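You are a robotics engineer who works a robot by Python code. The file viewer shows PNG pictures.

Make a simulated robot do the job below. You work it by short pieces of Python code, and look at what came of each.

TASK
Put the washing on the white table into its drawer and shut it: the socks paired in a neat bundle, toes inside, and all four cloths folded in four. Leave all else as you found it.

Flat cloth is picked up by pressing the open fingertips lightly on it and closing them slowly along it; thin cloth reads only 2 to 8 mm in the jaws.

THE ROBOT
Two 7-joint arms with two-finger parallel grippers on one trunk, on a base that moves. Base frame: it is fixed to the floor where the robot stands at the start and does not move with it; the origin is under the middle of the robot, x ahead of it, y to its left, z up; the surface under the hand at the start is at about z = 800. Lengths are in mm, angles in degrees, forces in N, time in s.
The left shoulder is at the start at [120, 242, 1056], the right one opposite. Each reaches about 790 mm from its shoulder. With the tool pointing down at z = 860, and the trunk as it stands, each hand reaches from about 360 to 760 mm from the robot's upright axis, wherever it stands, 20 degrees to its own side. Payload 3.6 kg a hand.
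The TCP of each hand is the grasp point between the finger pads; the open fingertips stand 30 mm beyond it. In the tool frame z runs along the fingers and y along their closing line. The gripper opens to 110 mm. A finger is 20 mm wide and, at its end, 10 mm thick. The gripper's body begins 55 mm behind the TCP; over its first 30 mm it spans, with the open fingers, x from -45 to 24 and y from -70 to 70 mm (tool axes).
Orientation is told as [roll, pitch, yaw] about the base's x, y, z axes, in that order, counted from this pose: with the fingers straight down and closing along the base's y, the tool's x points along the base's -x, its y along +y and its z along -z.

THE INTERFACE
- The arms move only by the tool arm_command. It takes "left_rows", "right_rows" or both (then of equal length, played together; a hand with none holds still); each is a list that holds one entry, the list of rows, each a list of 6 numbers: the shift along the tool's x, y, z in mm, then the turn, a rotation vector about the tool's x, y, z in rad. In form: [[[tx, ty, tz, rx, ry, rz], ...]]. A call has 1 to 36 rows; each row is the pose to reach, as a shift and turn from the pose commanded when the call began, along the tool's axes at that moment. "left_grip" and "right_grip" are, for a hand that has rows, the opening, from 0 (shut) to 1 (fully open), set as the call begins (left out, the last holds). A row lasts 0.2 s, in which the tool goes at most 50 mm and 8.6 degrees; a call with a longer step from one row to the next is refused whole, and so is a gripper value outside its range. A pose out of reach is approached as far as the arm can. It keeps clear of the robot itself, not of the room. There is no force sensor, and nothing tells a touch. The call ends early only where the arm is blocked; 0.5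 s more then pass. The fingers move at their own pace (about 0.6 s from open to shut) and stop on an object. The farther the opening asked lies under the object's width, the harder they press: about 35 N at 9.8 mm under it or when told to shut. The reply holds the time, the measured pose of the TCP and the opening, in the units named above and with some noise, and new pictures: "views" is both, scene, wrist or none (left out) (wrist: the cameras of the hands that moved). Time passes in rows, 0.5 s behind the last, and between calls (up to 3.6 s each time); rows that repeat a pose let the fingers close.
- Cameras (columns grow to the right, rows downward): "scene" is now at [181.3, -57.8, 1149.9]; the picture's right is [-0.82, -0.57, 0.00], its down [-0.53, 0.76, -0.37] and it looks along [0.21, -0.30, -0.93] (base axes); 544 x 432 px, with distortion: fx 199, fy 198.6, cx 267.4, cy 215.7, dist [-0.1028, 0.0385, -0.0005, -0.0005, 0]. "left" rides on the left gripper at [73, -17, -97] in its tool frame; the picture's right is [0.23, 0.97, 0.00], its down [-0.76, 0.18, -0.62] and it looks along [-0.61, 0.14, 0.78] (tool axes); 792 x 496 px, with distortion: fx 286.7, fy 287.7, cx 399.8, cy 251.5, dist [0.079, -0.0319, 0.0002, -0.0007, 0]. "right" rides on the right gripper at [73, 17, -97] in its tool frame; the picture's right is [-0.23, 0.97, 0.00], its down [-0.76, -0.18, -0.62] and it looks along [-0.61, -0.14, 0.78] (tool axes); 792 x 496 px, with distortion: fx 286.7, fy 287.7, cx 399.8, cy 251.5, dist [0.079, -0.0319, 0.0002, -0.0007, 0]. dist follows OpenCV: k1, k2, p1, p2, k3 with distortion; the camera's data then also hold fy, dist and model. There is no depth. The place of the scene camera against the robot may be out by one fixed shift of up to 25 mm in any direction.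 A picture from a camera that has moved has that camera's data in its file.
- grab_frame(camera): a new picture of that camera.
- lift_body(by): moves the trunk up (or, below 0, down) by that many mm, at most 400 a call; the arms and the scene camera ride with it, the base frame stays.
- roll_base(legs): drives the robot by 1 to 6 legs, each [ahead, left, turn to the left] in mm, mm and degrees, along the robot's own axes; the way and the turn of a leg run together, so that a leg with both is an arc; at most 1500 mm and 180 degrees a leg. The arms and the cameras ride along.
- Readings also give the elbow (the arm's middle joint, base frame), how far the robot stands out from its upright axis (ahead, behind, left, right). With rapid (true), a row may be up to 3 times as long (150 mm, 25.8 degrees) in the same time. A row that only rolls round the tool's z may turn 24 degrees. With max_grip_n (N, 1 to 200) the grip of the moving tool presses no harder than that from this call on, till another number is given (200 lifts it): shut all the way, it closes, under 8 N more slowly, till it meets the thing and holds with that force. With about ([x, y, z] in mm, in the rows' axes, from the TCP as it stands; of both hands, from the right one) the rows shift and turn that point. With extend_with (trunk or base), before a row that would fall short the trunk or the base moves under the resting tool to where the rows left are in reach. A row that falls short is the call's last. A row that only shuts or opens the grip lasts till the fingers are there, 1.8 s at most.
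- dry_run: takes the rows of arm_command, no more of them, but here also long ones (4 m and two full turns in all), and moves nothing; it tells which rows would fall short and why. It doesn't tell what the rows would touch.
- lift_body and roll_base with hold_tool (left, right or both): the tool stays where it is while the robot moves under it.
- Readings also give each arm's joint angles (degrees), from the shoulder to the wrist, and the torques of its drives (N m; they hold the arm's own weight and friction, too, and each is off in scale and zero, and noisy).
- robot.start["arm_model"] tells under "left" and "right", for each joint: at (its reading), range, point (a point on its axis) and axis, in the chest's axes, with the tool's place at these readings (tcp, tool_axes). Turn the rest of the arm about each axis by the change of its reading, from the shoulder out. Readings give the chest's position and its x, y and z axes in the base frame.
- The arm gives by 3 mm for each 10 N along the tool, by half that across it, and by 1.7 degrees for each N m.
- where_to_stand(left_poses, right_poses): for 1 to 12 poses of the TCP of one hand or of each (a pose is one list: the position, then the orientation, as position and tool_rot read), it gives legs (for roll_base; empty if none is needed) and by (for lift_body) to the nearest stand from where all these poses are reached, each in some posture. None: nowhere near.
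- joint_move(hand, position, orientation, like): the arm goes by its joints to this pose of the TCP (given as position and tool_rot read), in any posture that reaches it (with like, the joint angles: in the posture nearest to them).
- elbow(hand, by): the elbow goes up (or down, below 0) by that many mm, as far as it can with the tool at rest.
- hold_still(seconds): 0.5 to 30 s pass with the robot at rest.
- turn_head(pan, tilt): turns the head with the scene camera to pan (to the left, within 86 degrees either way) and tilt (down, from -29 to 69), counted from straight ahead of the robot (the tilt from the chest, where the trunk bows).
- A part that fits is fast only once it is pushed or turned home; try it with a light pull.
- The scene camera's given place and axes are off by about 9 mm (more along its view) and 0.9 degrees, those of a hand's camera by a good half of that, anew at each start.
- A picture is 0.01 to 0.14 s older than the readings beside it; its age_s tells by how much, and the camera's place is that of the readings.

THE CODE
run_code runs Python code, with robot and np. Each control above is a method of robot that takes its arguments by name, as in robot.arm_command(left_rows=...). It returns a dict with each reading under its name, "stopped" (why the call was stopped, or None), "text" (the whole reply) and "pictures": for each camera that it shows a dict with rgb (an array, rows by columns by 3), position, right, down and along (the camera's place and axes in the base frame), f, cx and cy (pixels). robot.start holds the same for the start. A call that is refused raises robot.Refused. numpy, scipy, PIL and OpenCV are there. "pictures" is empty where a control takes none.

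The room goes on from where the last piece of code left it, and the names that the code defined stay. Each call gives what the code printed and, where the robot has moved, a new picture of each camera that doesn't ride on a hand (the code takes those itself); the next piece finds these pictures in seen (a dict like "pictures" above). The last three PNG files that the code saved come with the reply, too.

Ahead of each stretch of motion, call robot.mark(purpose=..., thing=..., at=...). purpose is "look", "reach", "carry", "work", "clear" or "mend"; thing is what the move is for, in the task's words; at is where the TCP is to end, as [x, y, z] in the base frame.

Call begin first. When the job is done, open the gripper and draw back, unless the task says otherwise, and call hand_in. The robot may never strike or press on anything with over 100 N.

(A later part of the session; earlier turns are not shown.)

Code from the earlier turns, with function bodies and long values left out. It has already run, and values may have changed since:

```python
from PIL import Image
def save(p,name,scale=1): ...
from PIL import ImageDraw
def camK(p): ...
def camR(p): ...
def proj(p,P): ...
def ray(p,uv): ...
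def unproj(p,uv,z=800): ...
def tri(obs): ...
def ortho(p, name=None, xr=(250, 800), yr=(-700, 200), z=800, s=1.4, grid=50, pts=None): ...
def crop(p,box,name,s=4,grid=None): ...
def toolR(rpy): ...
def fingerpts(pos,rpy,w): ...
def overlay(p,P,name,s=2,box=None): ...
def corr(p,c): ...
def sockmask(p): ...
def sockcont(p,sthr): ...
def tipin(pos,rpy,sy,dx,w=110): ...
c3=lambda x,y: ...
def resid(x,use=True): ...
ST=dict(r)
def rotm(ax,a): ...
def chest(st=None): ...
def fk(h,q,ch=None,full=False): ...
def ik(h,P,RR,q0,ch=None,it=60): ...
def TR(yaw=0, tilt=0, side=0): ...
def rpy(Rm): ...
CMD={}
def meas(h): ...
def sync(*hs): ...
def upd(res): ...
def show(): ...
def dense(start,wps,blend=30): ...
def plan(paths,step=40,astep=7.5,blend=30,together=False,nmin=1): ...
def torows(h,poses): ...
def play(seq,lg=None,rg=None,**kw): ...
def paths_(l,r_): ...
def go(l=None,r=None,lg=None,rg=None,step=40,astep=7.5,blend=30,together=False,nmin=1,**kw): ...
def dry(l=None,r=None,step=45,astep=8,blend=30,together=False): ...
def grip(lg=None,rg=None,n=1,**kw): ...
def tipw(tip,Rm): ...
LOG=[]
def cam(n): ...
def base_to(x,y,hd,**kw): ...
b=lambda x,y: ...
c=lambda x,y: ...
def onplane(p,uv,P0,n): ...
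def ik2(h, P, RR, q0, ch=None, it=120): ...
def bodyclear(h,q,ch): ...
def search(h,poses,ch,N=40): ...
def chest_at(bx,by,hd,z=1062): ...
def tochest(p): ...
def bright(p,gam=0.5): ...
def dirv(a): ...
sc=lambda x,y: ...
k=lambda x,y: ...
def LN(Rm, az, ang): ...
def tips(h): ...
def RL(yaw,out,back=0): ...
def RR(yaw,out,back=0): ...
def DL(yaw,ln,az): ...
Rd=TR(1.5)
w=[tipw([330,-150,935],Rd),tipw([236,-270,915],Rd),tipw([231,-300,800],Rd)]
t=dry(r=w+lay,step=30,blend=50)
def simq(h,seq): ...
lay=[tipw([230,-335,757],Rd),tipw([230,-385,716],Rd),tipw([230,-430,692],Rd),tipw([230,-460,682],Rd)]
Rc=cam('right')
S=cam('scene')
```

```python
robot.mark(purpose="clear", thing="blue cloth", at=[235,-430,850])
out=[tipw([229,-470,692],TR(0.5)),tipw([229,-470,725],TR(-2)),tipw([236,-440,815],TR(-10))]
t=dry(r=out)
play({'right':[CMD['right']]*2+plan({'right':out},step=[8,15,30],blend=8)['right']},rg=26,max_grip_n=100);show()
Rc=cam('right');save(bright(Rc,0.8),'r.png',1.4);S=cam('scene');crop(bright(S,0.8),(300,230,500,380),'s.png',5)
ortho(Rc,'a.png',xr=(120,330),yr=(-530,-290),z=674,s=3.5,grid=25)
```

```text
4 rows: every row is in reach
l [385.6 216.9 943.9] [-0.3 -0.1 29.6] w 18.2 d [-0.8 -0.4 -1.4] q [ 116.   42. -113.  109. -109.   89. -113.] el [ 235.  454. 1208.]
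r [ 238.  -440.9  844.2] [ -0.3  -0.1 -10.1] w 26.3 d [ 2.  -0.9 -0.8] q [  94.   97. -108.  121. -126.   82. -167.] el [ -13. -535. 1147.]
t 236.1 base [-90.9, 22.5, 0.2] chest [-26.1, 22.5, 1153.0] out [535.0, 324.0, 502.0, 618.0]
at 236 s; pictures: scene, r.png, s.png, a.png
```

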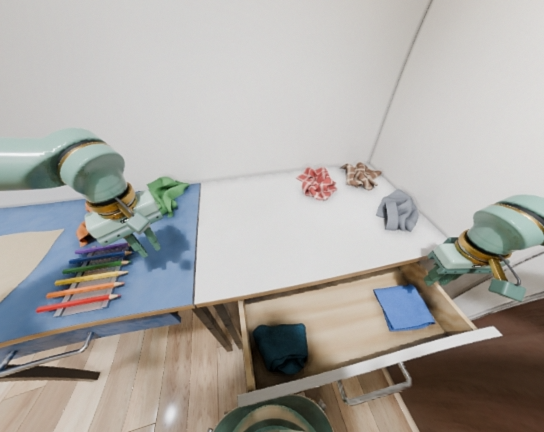

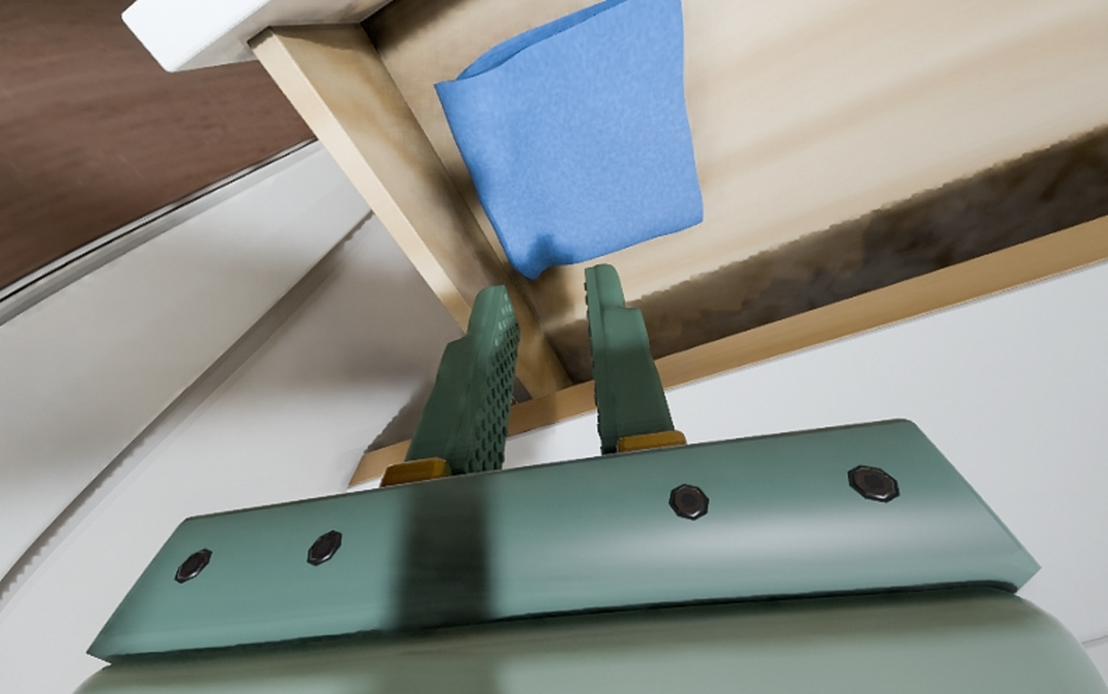

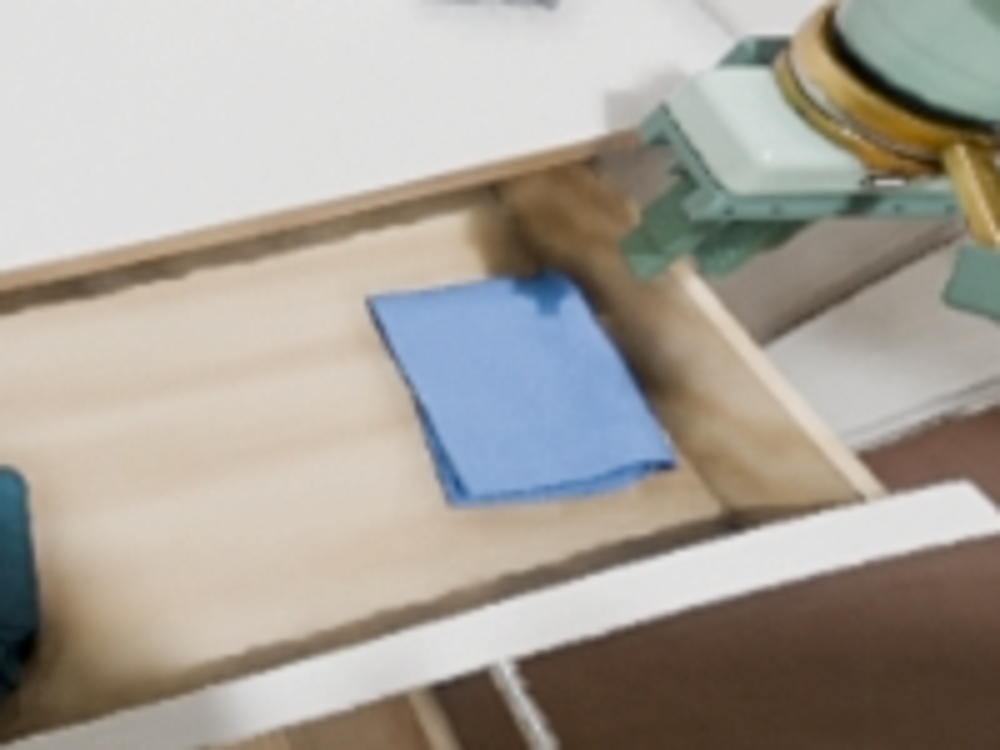

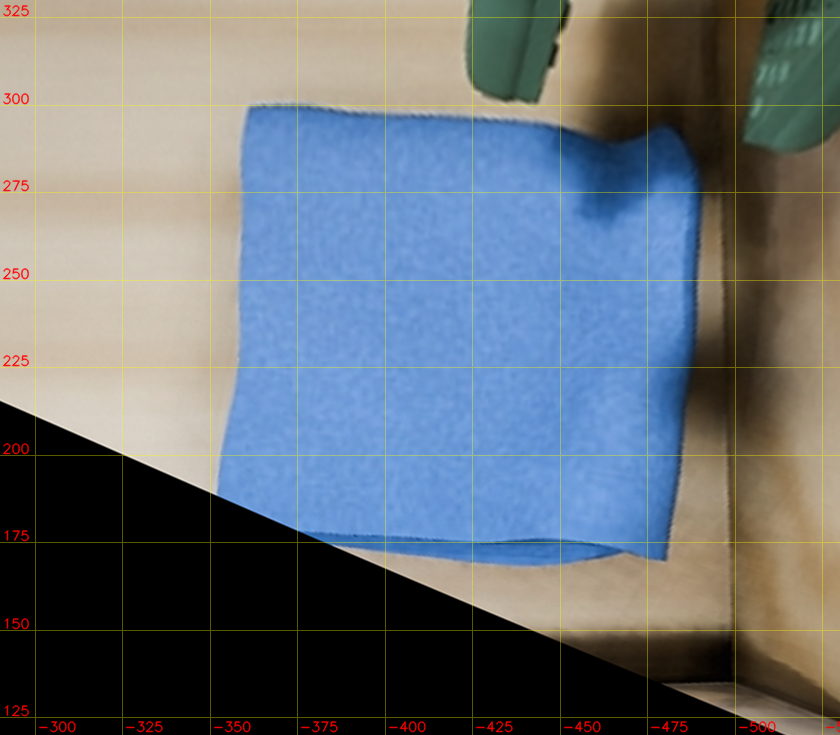

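```python
sync()
robot.mark(purpose="reach", thing="grey cloth's corner", at=[440,-440,860])
rw=[([300,-430,920],TR(-22)),([395,-440,950],TR(-35))]
t=dry(r=rw)
go(r=rw,rg=40,blend=50);show()
Rc=cam('right');S=cam('scene');save(bright(Rc,0.7),'r.png',1.5);crop(bright(S,0.8),(340,150,450,260),'s.png',8,10)
Rg1=[p for p in LOG if p['name']=='right' and abs(p['t']-212.4)<0.2][0]
crop(bright(Rg1,0.7),(20,300,200,440),'a.png',6,10)
```

```text
6 rows: every row is in reach
l [385.4 217.  944.1] [-0.3 -0.1 29.6] w 18.2 d [-0.2  0.1  0.2] q [ 116.   42. -113.  109. -109.   88. -113.] el [ 235.  456. 1209.]
r [ 394.6 -439.7  951. ] [  0.2   0.3 -35.1] w 40.2 d [-0.4  0.3  1. ] q [ 108.   73. -101.   92. -120.  104. -158.] el [ 115. -510. 1160.]
t 237.8 base [-90.9, 22.5, 0.2] chest [-26.2, 21.4, 1154.7] out [535.0, 324.0, 502.0, 593.0]
at 238 s; pictures: scene, r.png, s.png, a.png
```

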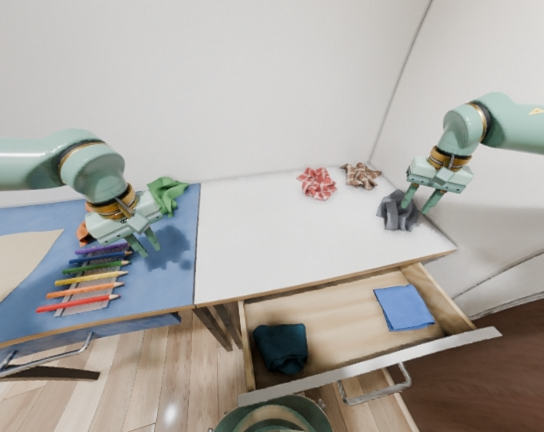

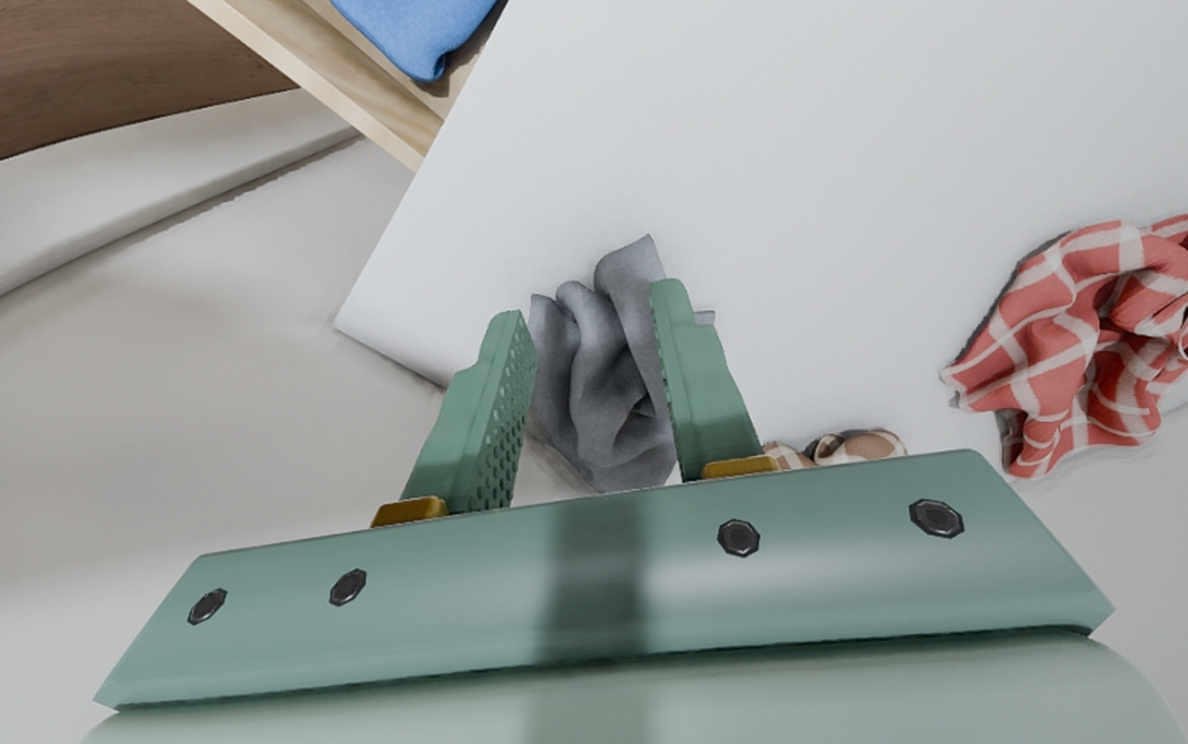

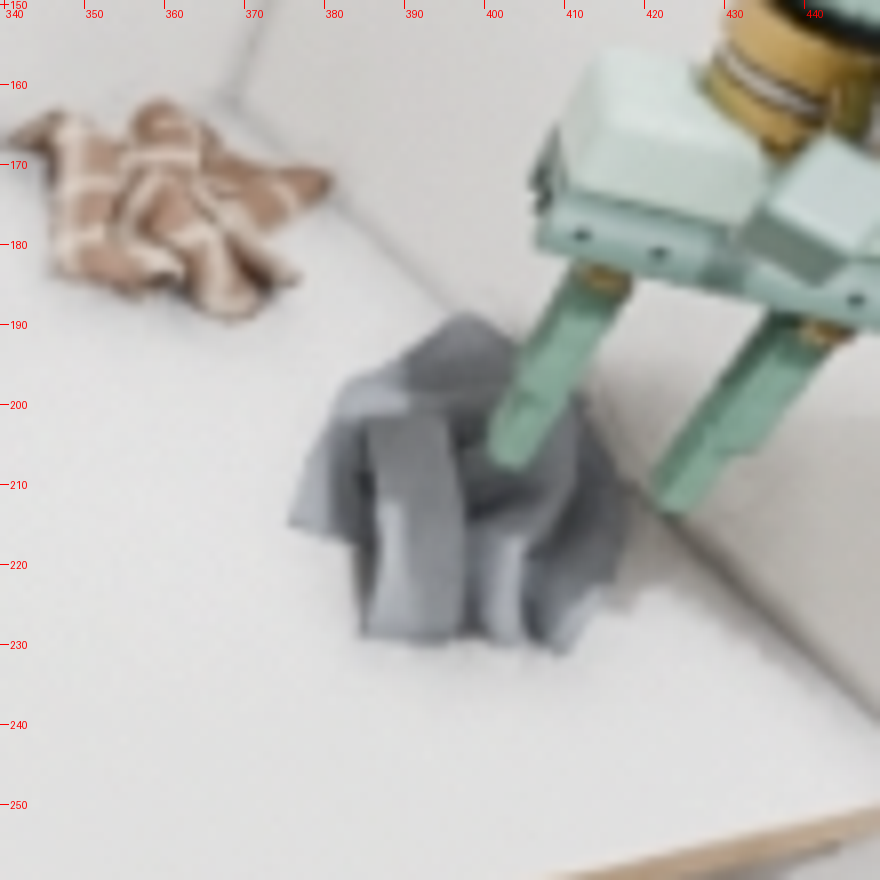

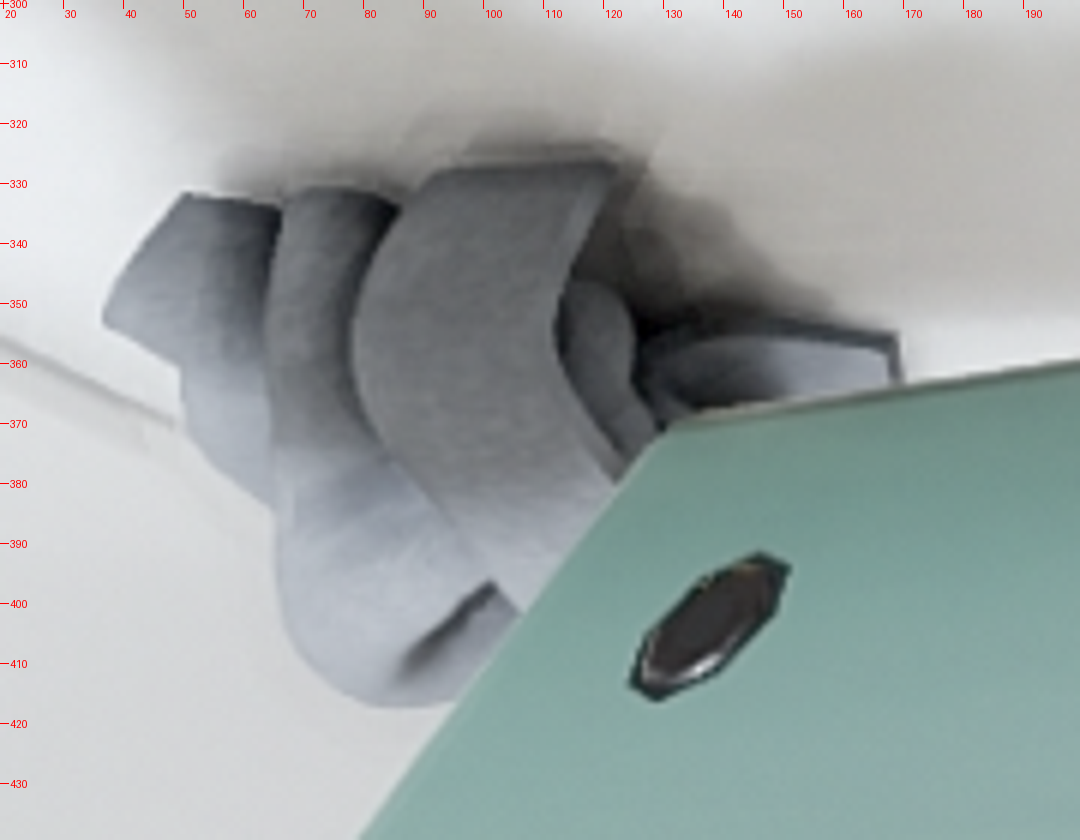

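```python
k=lambda x,y:(x/1.5-.5,y/1.5-.5);a6=lambda x,y:(20+x/6-.5,300+y/6-.5);s8=lambda x,y:(340+x/8-.5,150+y/8-.5)
print(tri([(Rc,k(714,311)),(Rg1,a6(897,335)),(S,s8(289,524))]))
print(tri([(Rc,k(650,235)),(Rg1,a6(614,165)),(S,s8(363,637))]))
print(tri([(Rc,k(531,295)),(Rg1,a6(185,194)),(S,s8(560,656))]))
ortho(bright(S,0.8),'s.png',xr=(380,660),yr=(-640,-380),z=804,s=3.2,grid=25)
ortho(bright(Rg1,0.7),'a.png',xr=(380,660),yr=(-640,-380),z=804,s=3.2,grid=25)
ortho(bright(Rc,0.7),'r.png',xr=(380,660),yr=(-640,-380),z=804,s=3.2,grid=25)
```

```text
(array([ 494.9, -434.2,  798.5]), [1.6790726708909482, 2.0275580702977303, 2.417874184188155])
(array([ 429.4, -427.3,  800.8]), [1.150195204191626, 1.477226710902535, 2.3391249050436453])
(array([ 400.9, -499.3,  804.7]), [0.03685055716169954, 1.768952033358027, 1.7682631068216217])
at 238 s; pictures: s.png, a.png, r.png
```

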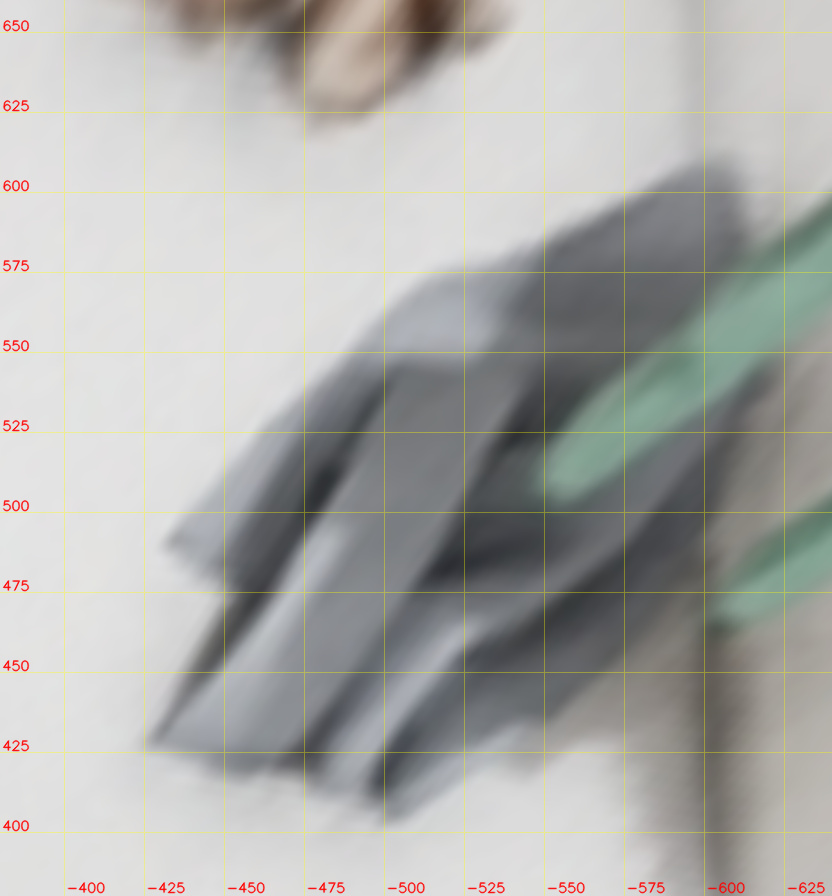

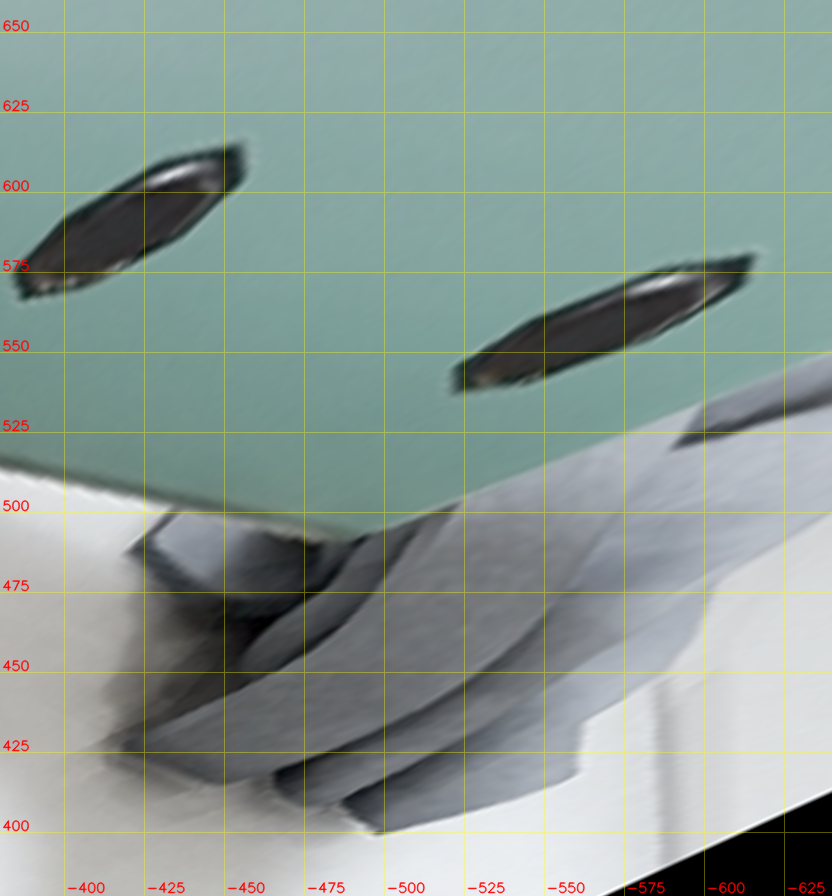

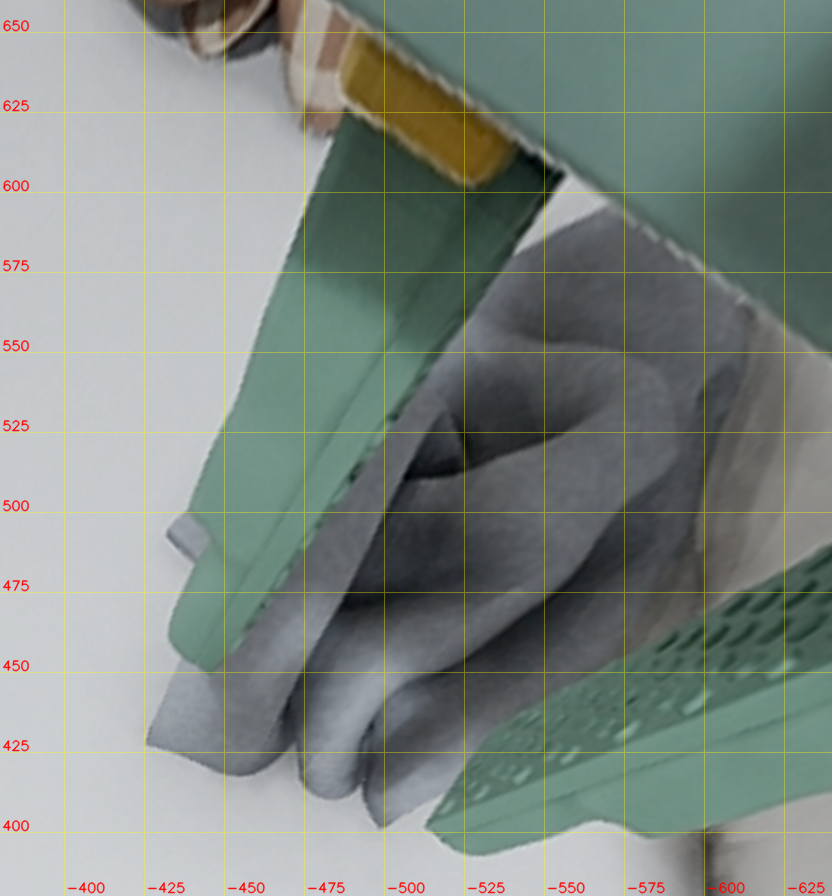

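```python
rw=[([485,-425,890],TR(-92))]
t=dry(r=rw,astep=8.2)
go(r=rw,astep=8.2);show()
Rc=cam('right');crop(bright(Rc,0.7),(200,40,640,330),'r.png',2.8)
ortho(bright(Rc,0.7),'a.png',xr=(400,600),yr=(-560,-380),z=802,s=4.5,grid=25)
```

```text
8 rows: every row is in reach
l [385.7 217.  944. ] [-0.3 -0.1 29.6] w 18.2 d [0.1 0.1 0.1] q [ 116.   42. -113.  109. -109.   88. -113.] el [ 235.  456. 1209.]
r [ 484.5 -423.8  892.4] [ -0.1   0.1 -91.9] w 40.2 d [-0.5  1.2  2.4] q [  95.   54.  -95.   66. -118.   97. -106.] el [ 197. -455. 1128.]
t 239.8 base [-90.9, 22.5, 0.2] chest [-25.8, 21.4, 1154.7] out [629.0, 324.0, 502.0, 543.0]
at 240 s; pictures: scene, r.png, a.png
```

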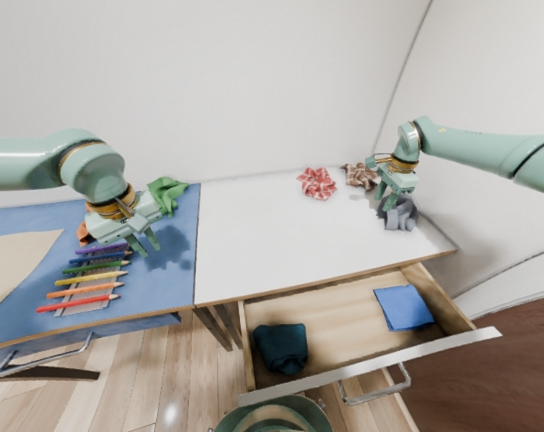

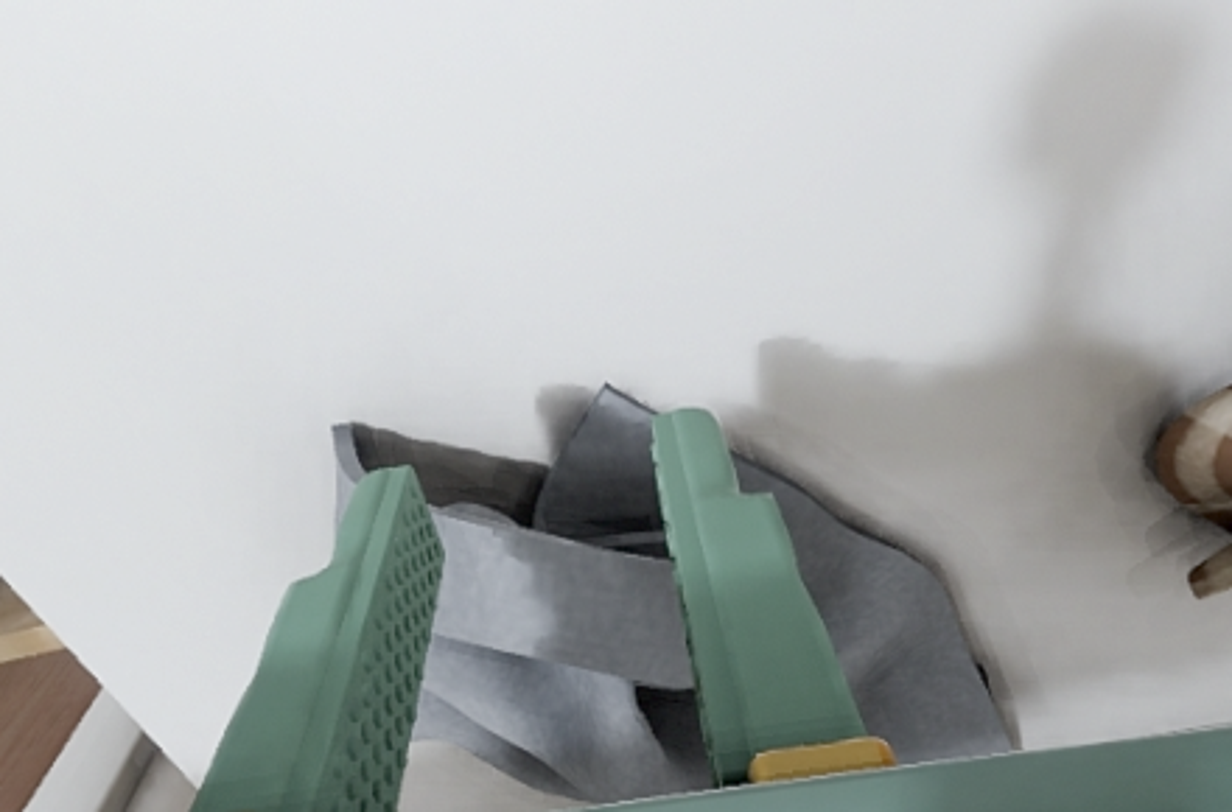

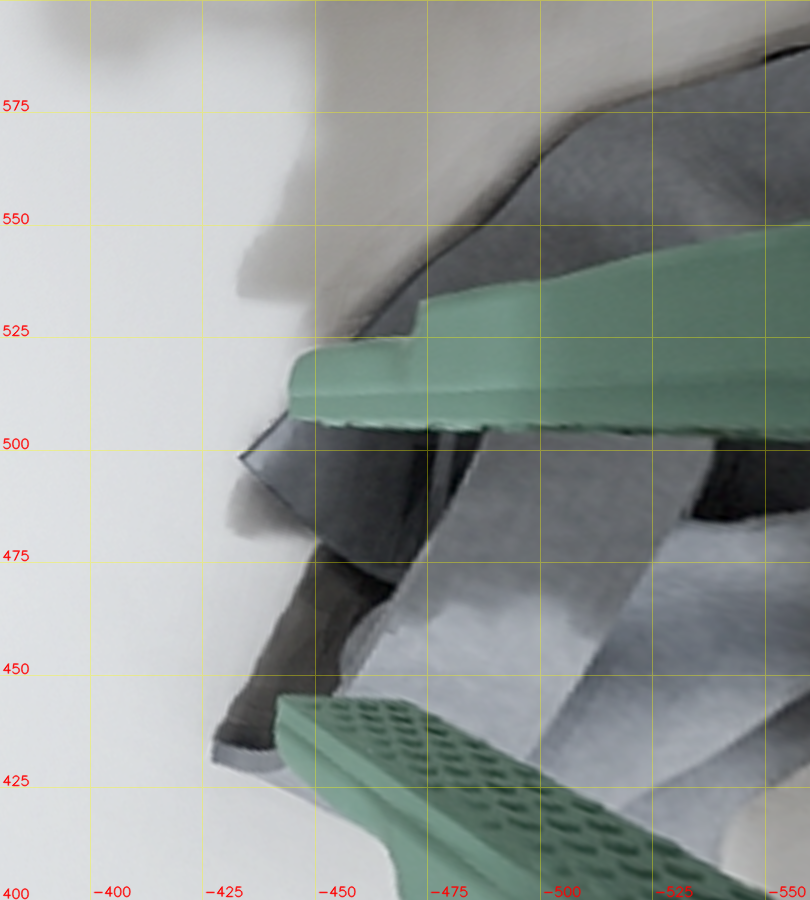

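```python
import inspect
show()
ps=cam('scene'); pr=cam('right'); 
save(ps,'s.png',2); save(pr,'r.png',1.5)
```

```text
l [385.7 217.  944. ] [-0.3 -0.1 29.6] w 18.2 d [0.1 0.1 0.1] q [ 116.   42. -113.  109. -109.   88. -113.] el [ 235.  456. 1209.]
r [ 484.5 -423.8  892.4] [ -0.1   0.1 -91.9] w 40.2 d [-0.5  1.2  2.4] q [  95.   54.  -95.   66. -118.   97. -106.] el [ 197. -455. 1128.]
t 239.8 base [-90.9, 22.5, 0.2] chest [-25.8, 21.4, 1154.7] out [629.0, 324.0, 502.0, 543.0]
at 240 s; pictures: s.png, r.png
```

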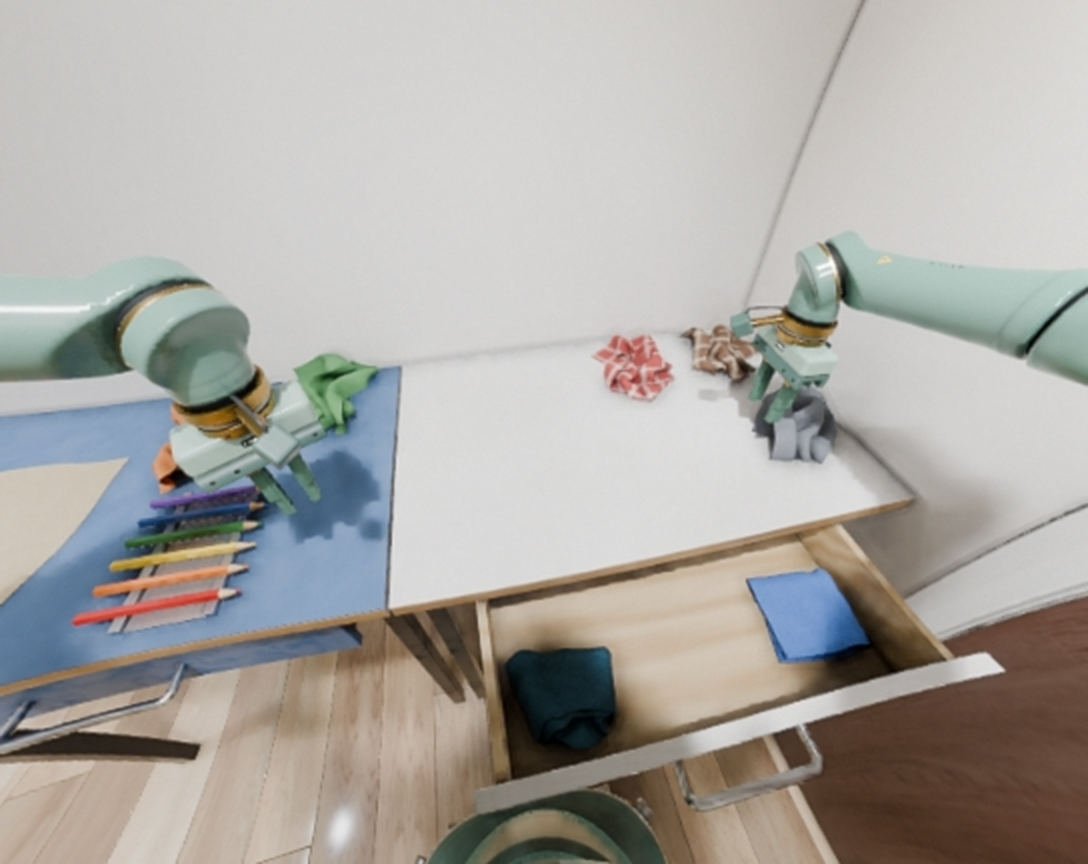

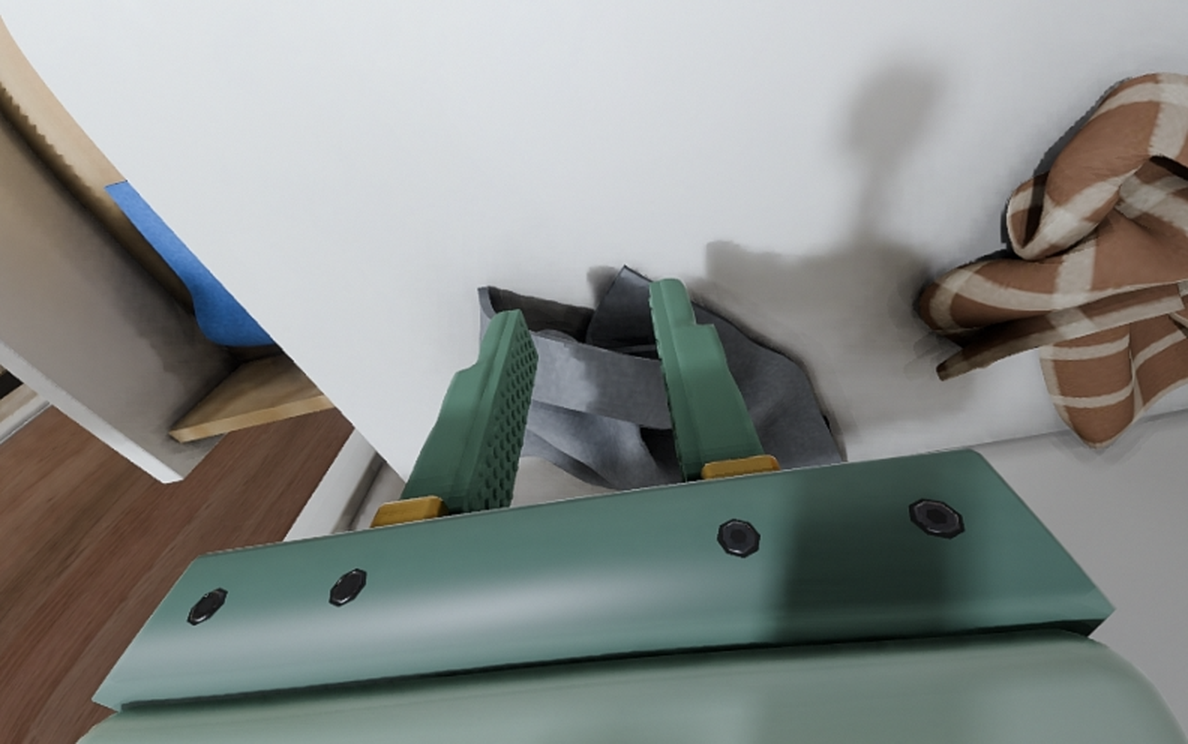

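```python
pr2=dict(pr); 
b=bright(pr,0.6)
ortho(b,'o.png',xr=(400,620),yr=(-600,-380),z=803,s=4,grid=20)
crop(b,(290,150,590,340),'c.png',4,20)
print(len(LOG))
```

```text
87
at 240 s; pictures: o.png, c.png
```

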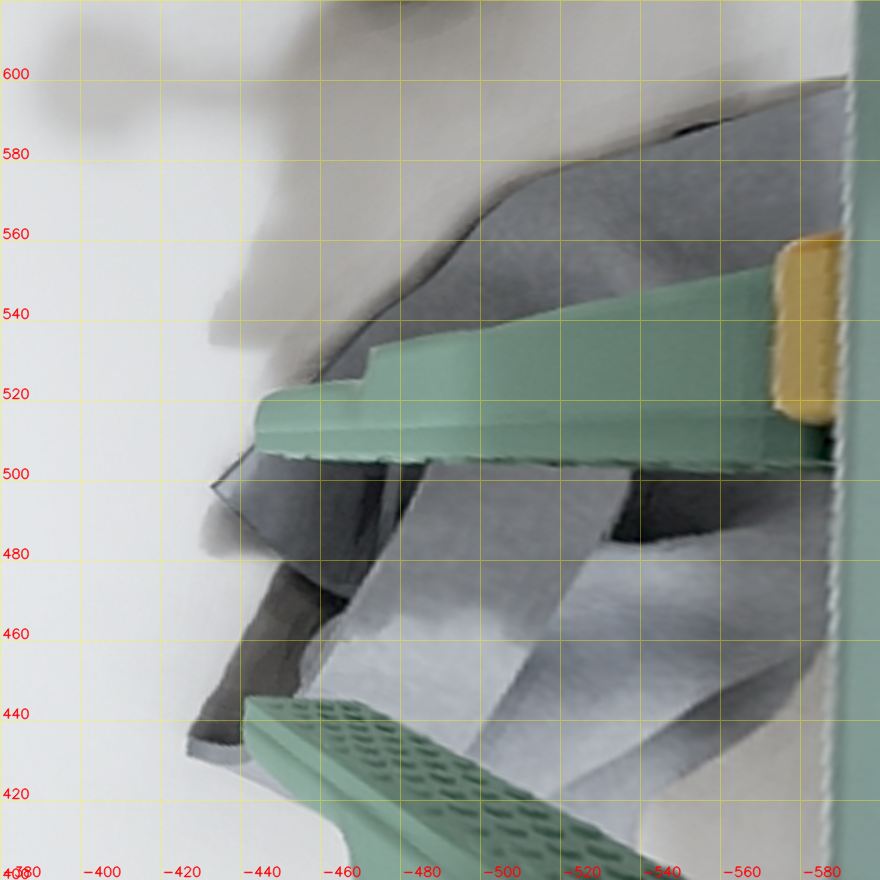

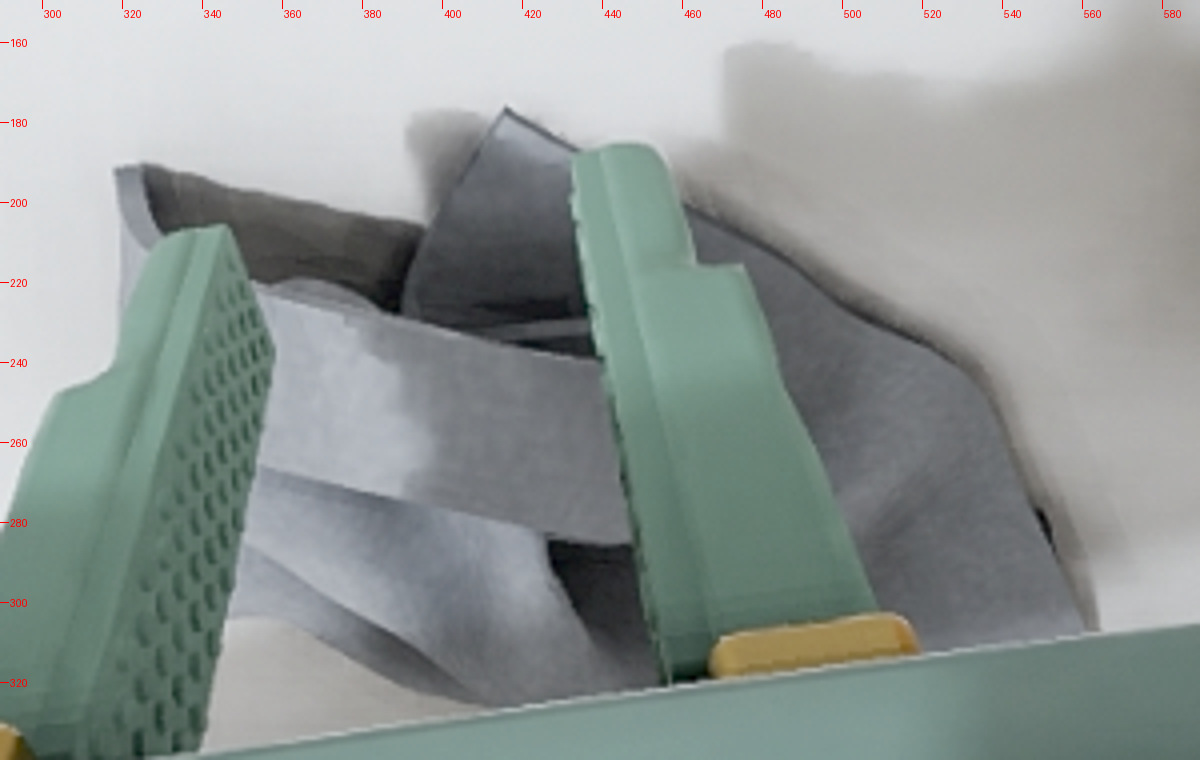

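```python
print(type(LOG[0]), LOG[0].keys() if isinstance(LOG[0],dict) else [type(x) for x in LOG[0]])
for i in range(70,87):
    e=LOG[i]
    p=e if isinstance(e,dict) else [x for x in e if isinstance(x,dict) and 'rgb' in x][0]
    uv=proj(p,np.array([[497,-460,805.]]))
    print(i,np.asarray(p['rgb']).shape,np.round(p['position']),np.round(uv))
```

```text
<class 'dict'> dict_keys(['position', 'right', 'down', 'along', 'f', 'cx', 'cy', 'fy', 'dist', 'model', 'age_s', 'rgb', 'raw', 'name', 't', 'st'])
70 (496, 792, 3) [293. -94. 931.] [[354. 543.]]
71 (432, 544, 3) [  98.   -1. 1266.] [[382. 212.]]
72 (496, 792, 3) [ 308.  -25. 1013.] [[151. 368.]]
73 (496, 792, 3) [326.  13. 927.] [[-41. 398.]]
74 (496, 792, 3) [326.  12. 927.] [[-42. 396.]]
75 (496, 792, 3) [325.  12. 928.] [[-43. 397.]]
76 (496, 792, 3) [ 319.    3. 1051.] [[ 64. 306.]]
77 (432, 544, 3) [  98.   -1. 1266.] [[382. 212.]]
78 (496, 792, 3) [ 163. -440.  804.] [[466. 627.]]
79 (432, 544, 3) [  97.   -1. 1266.] [[382. 213.]]
80 (496, 792, 3) [ 173. -406.  935.] [[477. 417.]]
81 (432, 544, 3) [  98.   -1. 1266.] [[382. 213.]]
82 (496, 792, 3) [ 350. -380. 1043.] [[456. 229.]]
83 (432, 544, 3) [  97.   -1. 1267.] [[382. 213.]]
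84 (496, 792, 3) [ 509. -353.  983.] [[423. 213.]]
85 (432, 544, 3) [  98.   -1. 1267.] [[382. 213.]]
86 (496, 792, 3) [ 509. -353.  983.] [[423. 213.]]
at 240 s; pictures: none, as the robot has not moved
```

```python
b=bright(LOG[82],0.7)
crop(b,(400,150,580,290),'c.png',6,10)
ortho(b,'o.png',xr=(400,620),yr=(-600,-380),z=803,s=4,grid=20)
crop(bright(LOG[81],0.7),(360,170,440,250),'c2.png',10,10)
```

```text
at 240 s; pictures: c.png, o.png, c2.png
```

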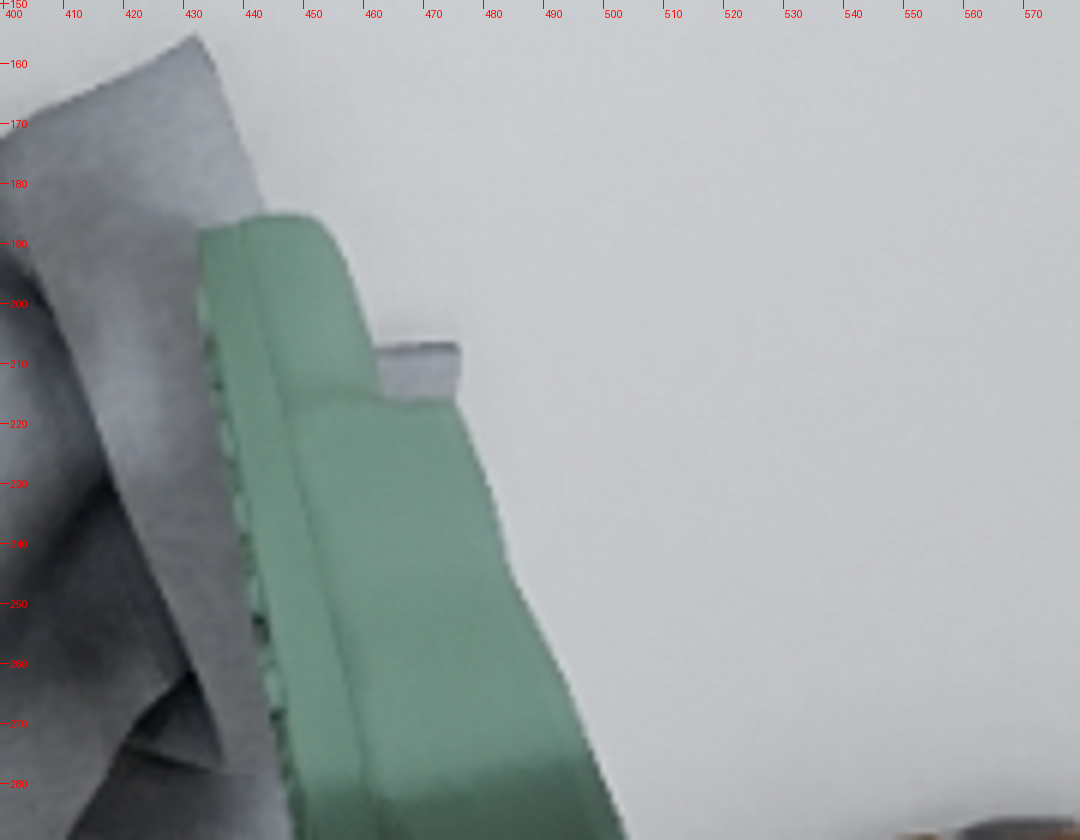

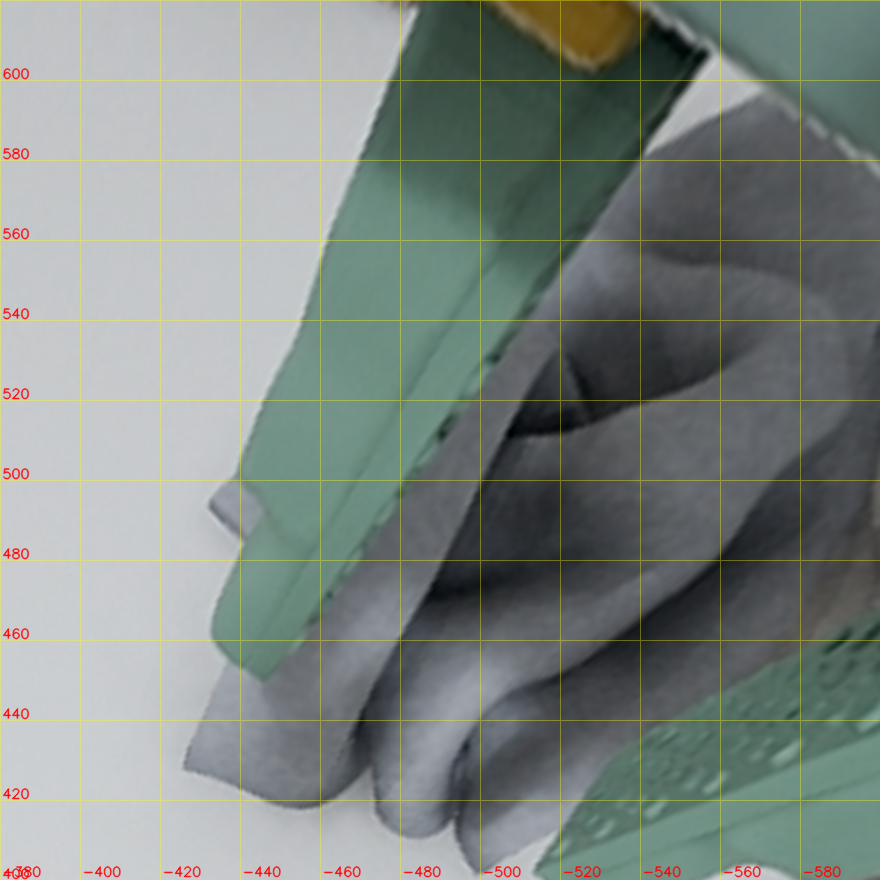

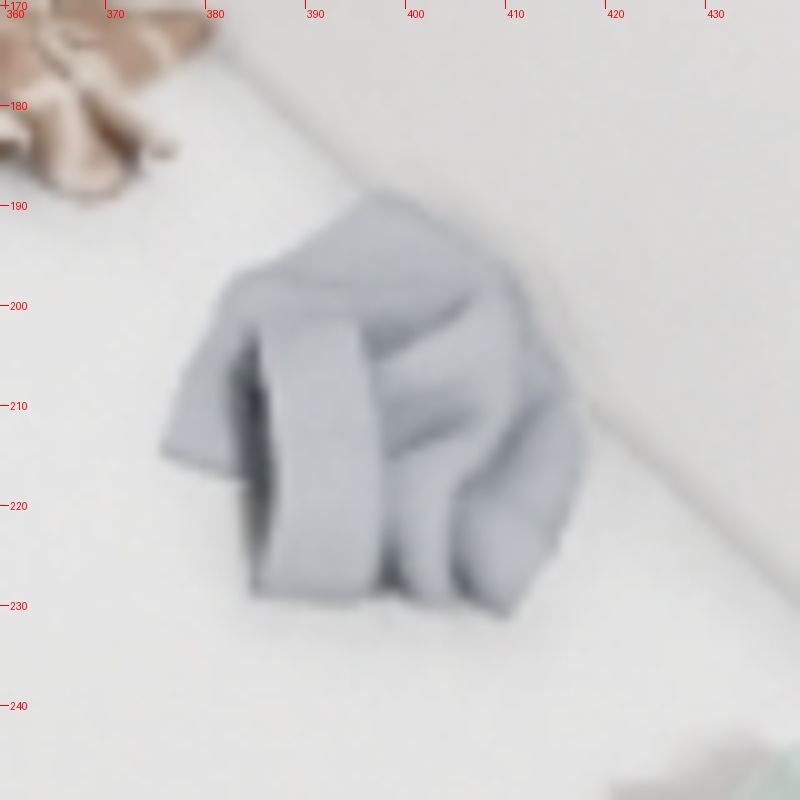

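```python
for i in range(40,82):
    e=LOG[i]; st=e['st']
    if i==40: print(st.keys())
    def g(k): 
        return np.round(st[k]).astype(int).tolist() if k in st else None
    ks=[k for k in st if ('position' in k or 'tool_rot' in k or 'opening' in k or 'width' in k) and 'chest' not in k]
    print(i,e['name'],round(e['t'],1),[g(k) for k in ks])
```

```text
dict_keys(['stopped', 'text', 'time', 'left_position', 'left_tool_rot', 'left_grip_width', 'left_joint angles', 'left_joint torques', 'left_elbow', 'right_position', 'right_tool_rot', 'right_grip_width', 'right_joint angles', 'right_joint torques', 'right_elbow', 'trunk travel left (down, up)', 'robot x, y, heading', 'stands out', 'chest position', 'chest axes', 'head pan, tilt', 'pictures', "left joints allow a turn about the tool's z of", "right joints allow a turn about the tool's z of"])
40 scene 140.7 [[397, 132, 950], [0, 0, 10], 16, [224, -104, 805], [-4, 4, 2], 5]
41 right 143.3 [[397, 131, 950], [0, 0, 10], 16, [211, -5, 722], [-16, 2, 22], 6]
42 right 146.0 [[397, 132, 950], [0, 0, 10], 16, [253, -70, 831], [0, 2, 0], 21]
43 scene 146.0 [[397, 132, 950], [0, 0, 10], 16, [253, -70, 831], [0, 2, 0], 21]
44 right 149.3 [[397, 131, 950], [0, 0, 10], 16, [353, -402, 907], [0, 0, -54], 36]
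45 right 152.2 [[396, 131, 952], [0, 0, 10], 16, [376, -396, 833], [0, 0, -53], 4]
46 right 153.4 [[398, 131, 950], [0, 0, 10], 16, [385, -384, 893], [0, 0, -53], 4]
47 scene 157.8 [[398, 131, 950], [0, 0, 10], 16, [484, -28, 1201], [0, 0, -45], 4]
48 left 157.8 [[398, 131, 950], [0, 0, 10], 16, [484, -28, 1201], [0, 0, -45], 4]
49 right 157.8 [[398, 131, 950], [0, 0, 10], 16, [484, -28, 1201], [0, 0, -45], 4]
50 scene 165.0 [[378, 369, 974], [0, 0, 10], 16, [277, 159, 1180], [0, 0, -135], 4]
51 scene 170.0 [[378, 369, 974], [0, 0, 10], 16, [567, -135, 846], [8, 7, -135], 4]
52 right 170.0 [[378, 369, 974], [0, 0, 10], 16, [567, -135, 846], [8, 7, -135], 4]
53 left 173.8 [[570, 79, 876], [0, 12, 138], 36, [567, -135, 846], [7, 7, -135], 4]
54 left 176.5 [[574, 74, 835], [0, 13, 138], 0, [567, -124, 845], [7, 7, -135], 4]
55 left 177.5 [[574, 72, 848], [0, 7, 138], 0, [568, -124, 845], [8, 7, -135], 4]
56 left 178.4 [[572, 71, 862], [0, 7, 138], 38, [568, -124, 845], [7, 7, -135], 4]
57 left 185.6 [[576, 79, 834], [2, 13, 139], 0, [574, -116, 846], [8, 7, -135], 4]
58 left 186.4 [[576, 77, 846], [0, 13, 138], 0, [573, -116, 845], [7, 7, -135], 4]
59 left 187.2 [[568, 72, 858], [0, 13, 138], 46, [573, -116, 845], [7, 7, -135], 4]
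60 left 189.9 [[550, 65, 834], [0, 3, 136], 46, [538, -110, 846], [8, 7, -135], 4]
61 left 194.1 [[549, 63, 834], [0, 2, 136], 7, [538, -110, 846], [8, 7, -135], 4]
62 scene 197.4 [[330, 70, 1058], [-1, 28, 90], 4, [334, -134, 1082], [0, 27, -90], 4]
63 left 197.4 [[330, 70, 1058], [-1, 28, 90], 4, [334, -134, 1082], [0, 27, -90], 4]
64 right 197.4 [[330, 70, 1058], [-1, 28, 90], 4, [334, -134, 1082], [0, 27, -90], 4]
65 scene 201.2 [[505, 69, 914], [0, 22, 90], 4, [520, -131, 918], [0, 22, -90], 4]
66 left 201.2 [[505, 69, 914], [0, 22, 90], 4, [520, -131, 918], [0, 22, -90], 4]
67 right 201.2 [[505, 69, 914], [0, 22, 90], 4, [520, -131, 918], [0, 22, -90], 4]
68 scene 204.0 [[370, 74, 843], [-30, 2, 46], 4, [353, -129, 838], [26, 2, -46], 4]
69 left 204.0 [[370, 74, 843], [-30, 2, 46], 4, [353, -129, 838], [26, 2, -46], 4]
70 right 204.0 [[370, 74, 843], [-30, 2, 46], 4, [353, -129, 838], [26, 2, -46], 4]
71 scene 212.4 [[386, 217, 945], [0, 0, 30], 18, [372, -60, 923], [0, 0, -12], 18]
72 right 212.4 [[386, 217, 945], [0, 0, 30], 18, [372, -60, 923], [0, 0, -12], 18]
73 right 214.2 [[385, 218, 947], [0, 0, 30], 18, [398, -9, 836], [0, 0, -1], 58]
74 right 218.5 [[385, 218, 946], [0, 0, 30], 18, [398, -9, 836], [0, -1, 0], 24]
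75 right 219.5 [[385, 218, 946], [0, 0, 30], 18, [399, -10, 837], [0, 0, 0], 11]
76 right 221.3 [[386, 217, 944], [0, 0, 30], 18, [390, -20, 960], [0, 0, -1], 10]
77 scene 221.3 [[386, 217, 944], [0, 0, 30], 18, [390, -20, 960], [0, 0, -1], 10]
78 right 228.8 [[385, 217, 944], [0, 0, 30], 18, [233, -461, 714], [0, 0, 2], 10]
79 scene 228.8 [[385, 217, 944], [0, 0, 30], 18, [233, -461, 714], [0, 0, 2], 10]
80 right 236.1 [[386, 217, 944], [0, 0, 30], 18, [238, -441, 844], [0, 0, -10], 26]
81 scene 236.1 [[386, 217, 944], [0, 0, 30], 18, [238, -441, 844], [0, 0, -10], 26]
at 240 s; pictures: none, as the robot has not moved
```

```python
def sheet(idx,name,cols=3,w=600):
    ims=[]
    for i in idx:
        p=LOG[i] if isinstance(i,int) else i
        im=Image.fromarray(np.asarray(p['rgb']).astype(np.uint8)); im=im.resize((w,int(w*im.height/im.width)),Image.BICUBIC)
        ImageDraw.Draw(im).text((5,5),str(i) if isinstance(i,int) else p['name'],fill=(255,0,0)); ims.append(im)
    H=max(i.height for i in ims);rows=(len(ims)+cols-1)//cols
    S=Image.new('RGB',(w*cols,H*rows))
    for k,im in enumerate(ims):S.paste(im,((k%cols)*w,(k//cols)*H))
    S.save(name)
sheet([44,45,46,47,48,49,50,51,52],'a.png')
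sheet([60,61,62,63,64,65,66,67,68],'b.png')
sheet([69,70,71,72,73,76,77,78,80],'c.png')
```

```text
at 240 s; pictures: a.png, b.png, c.png
```

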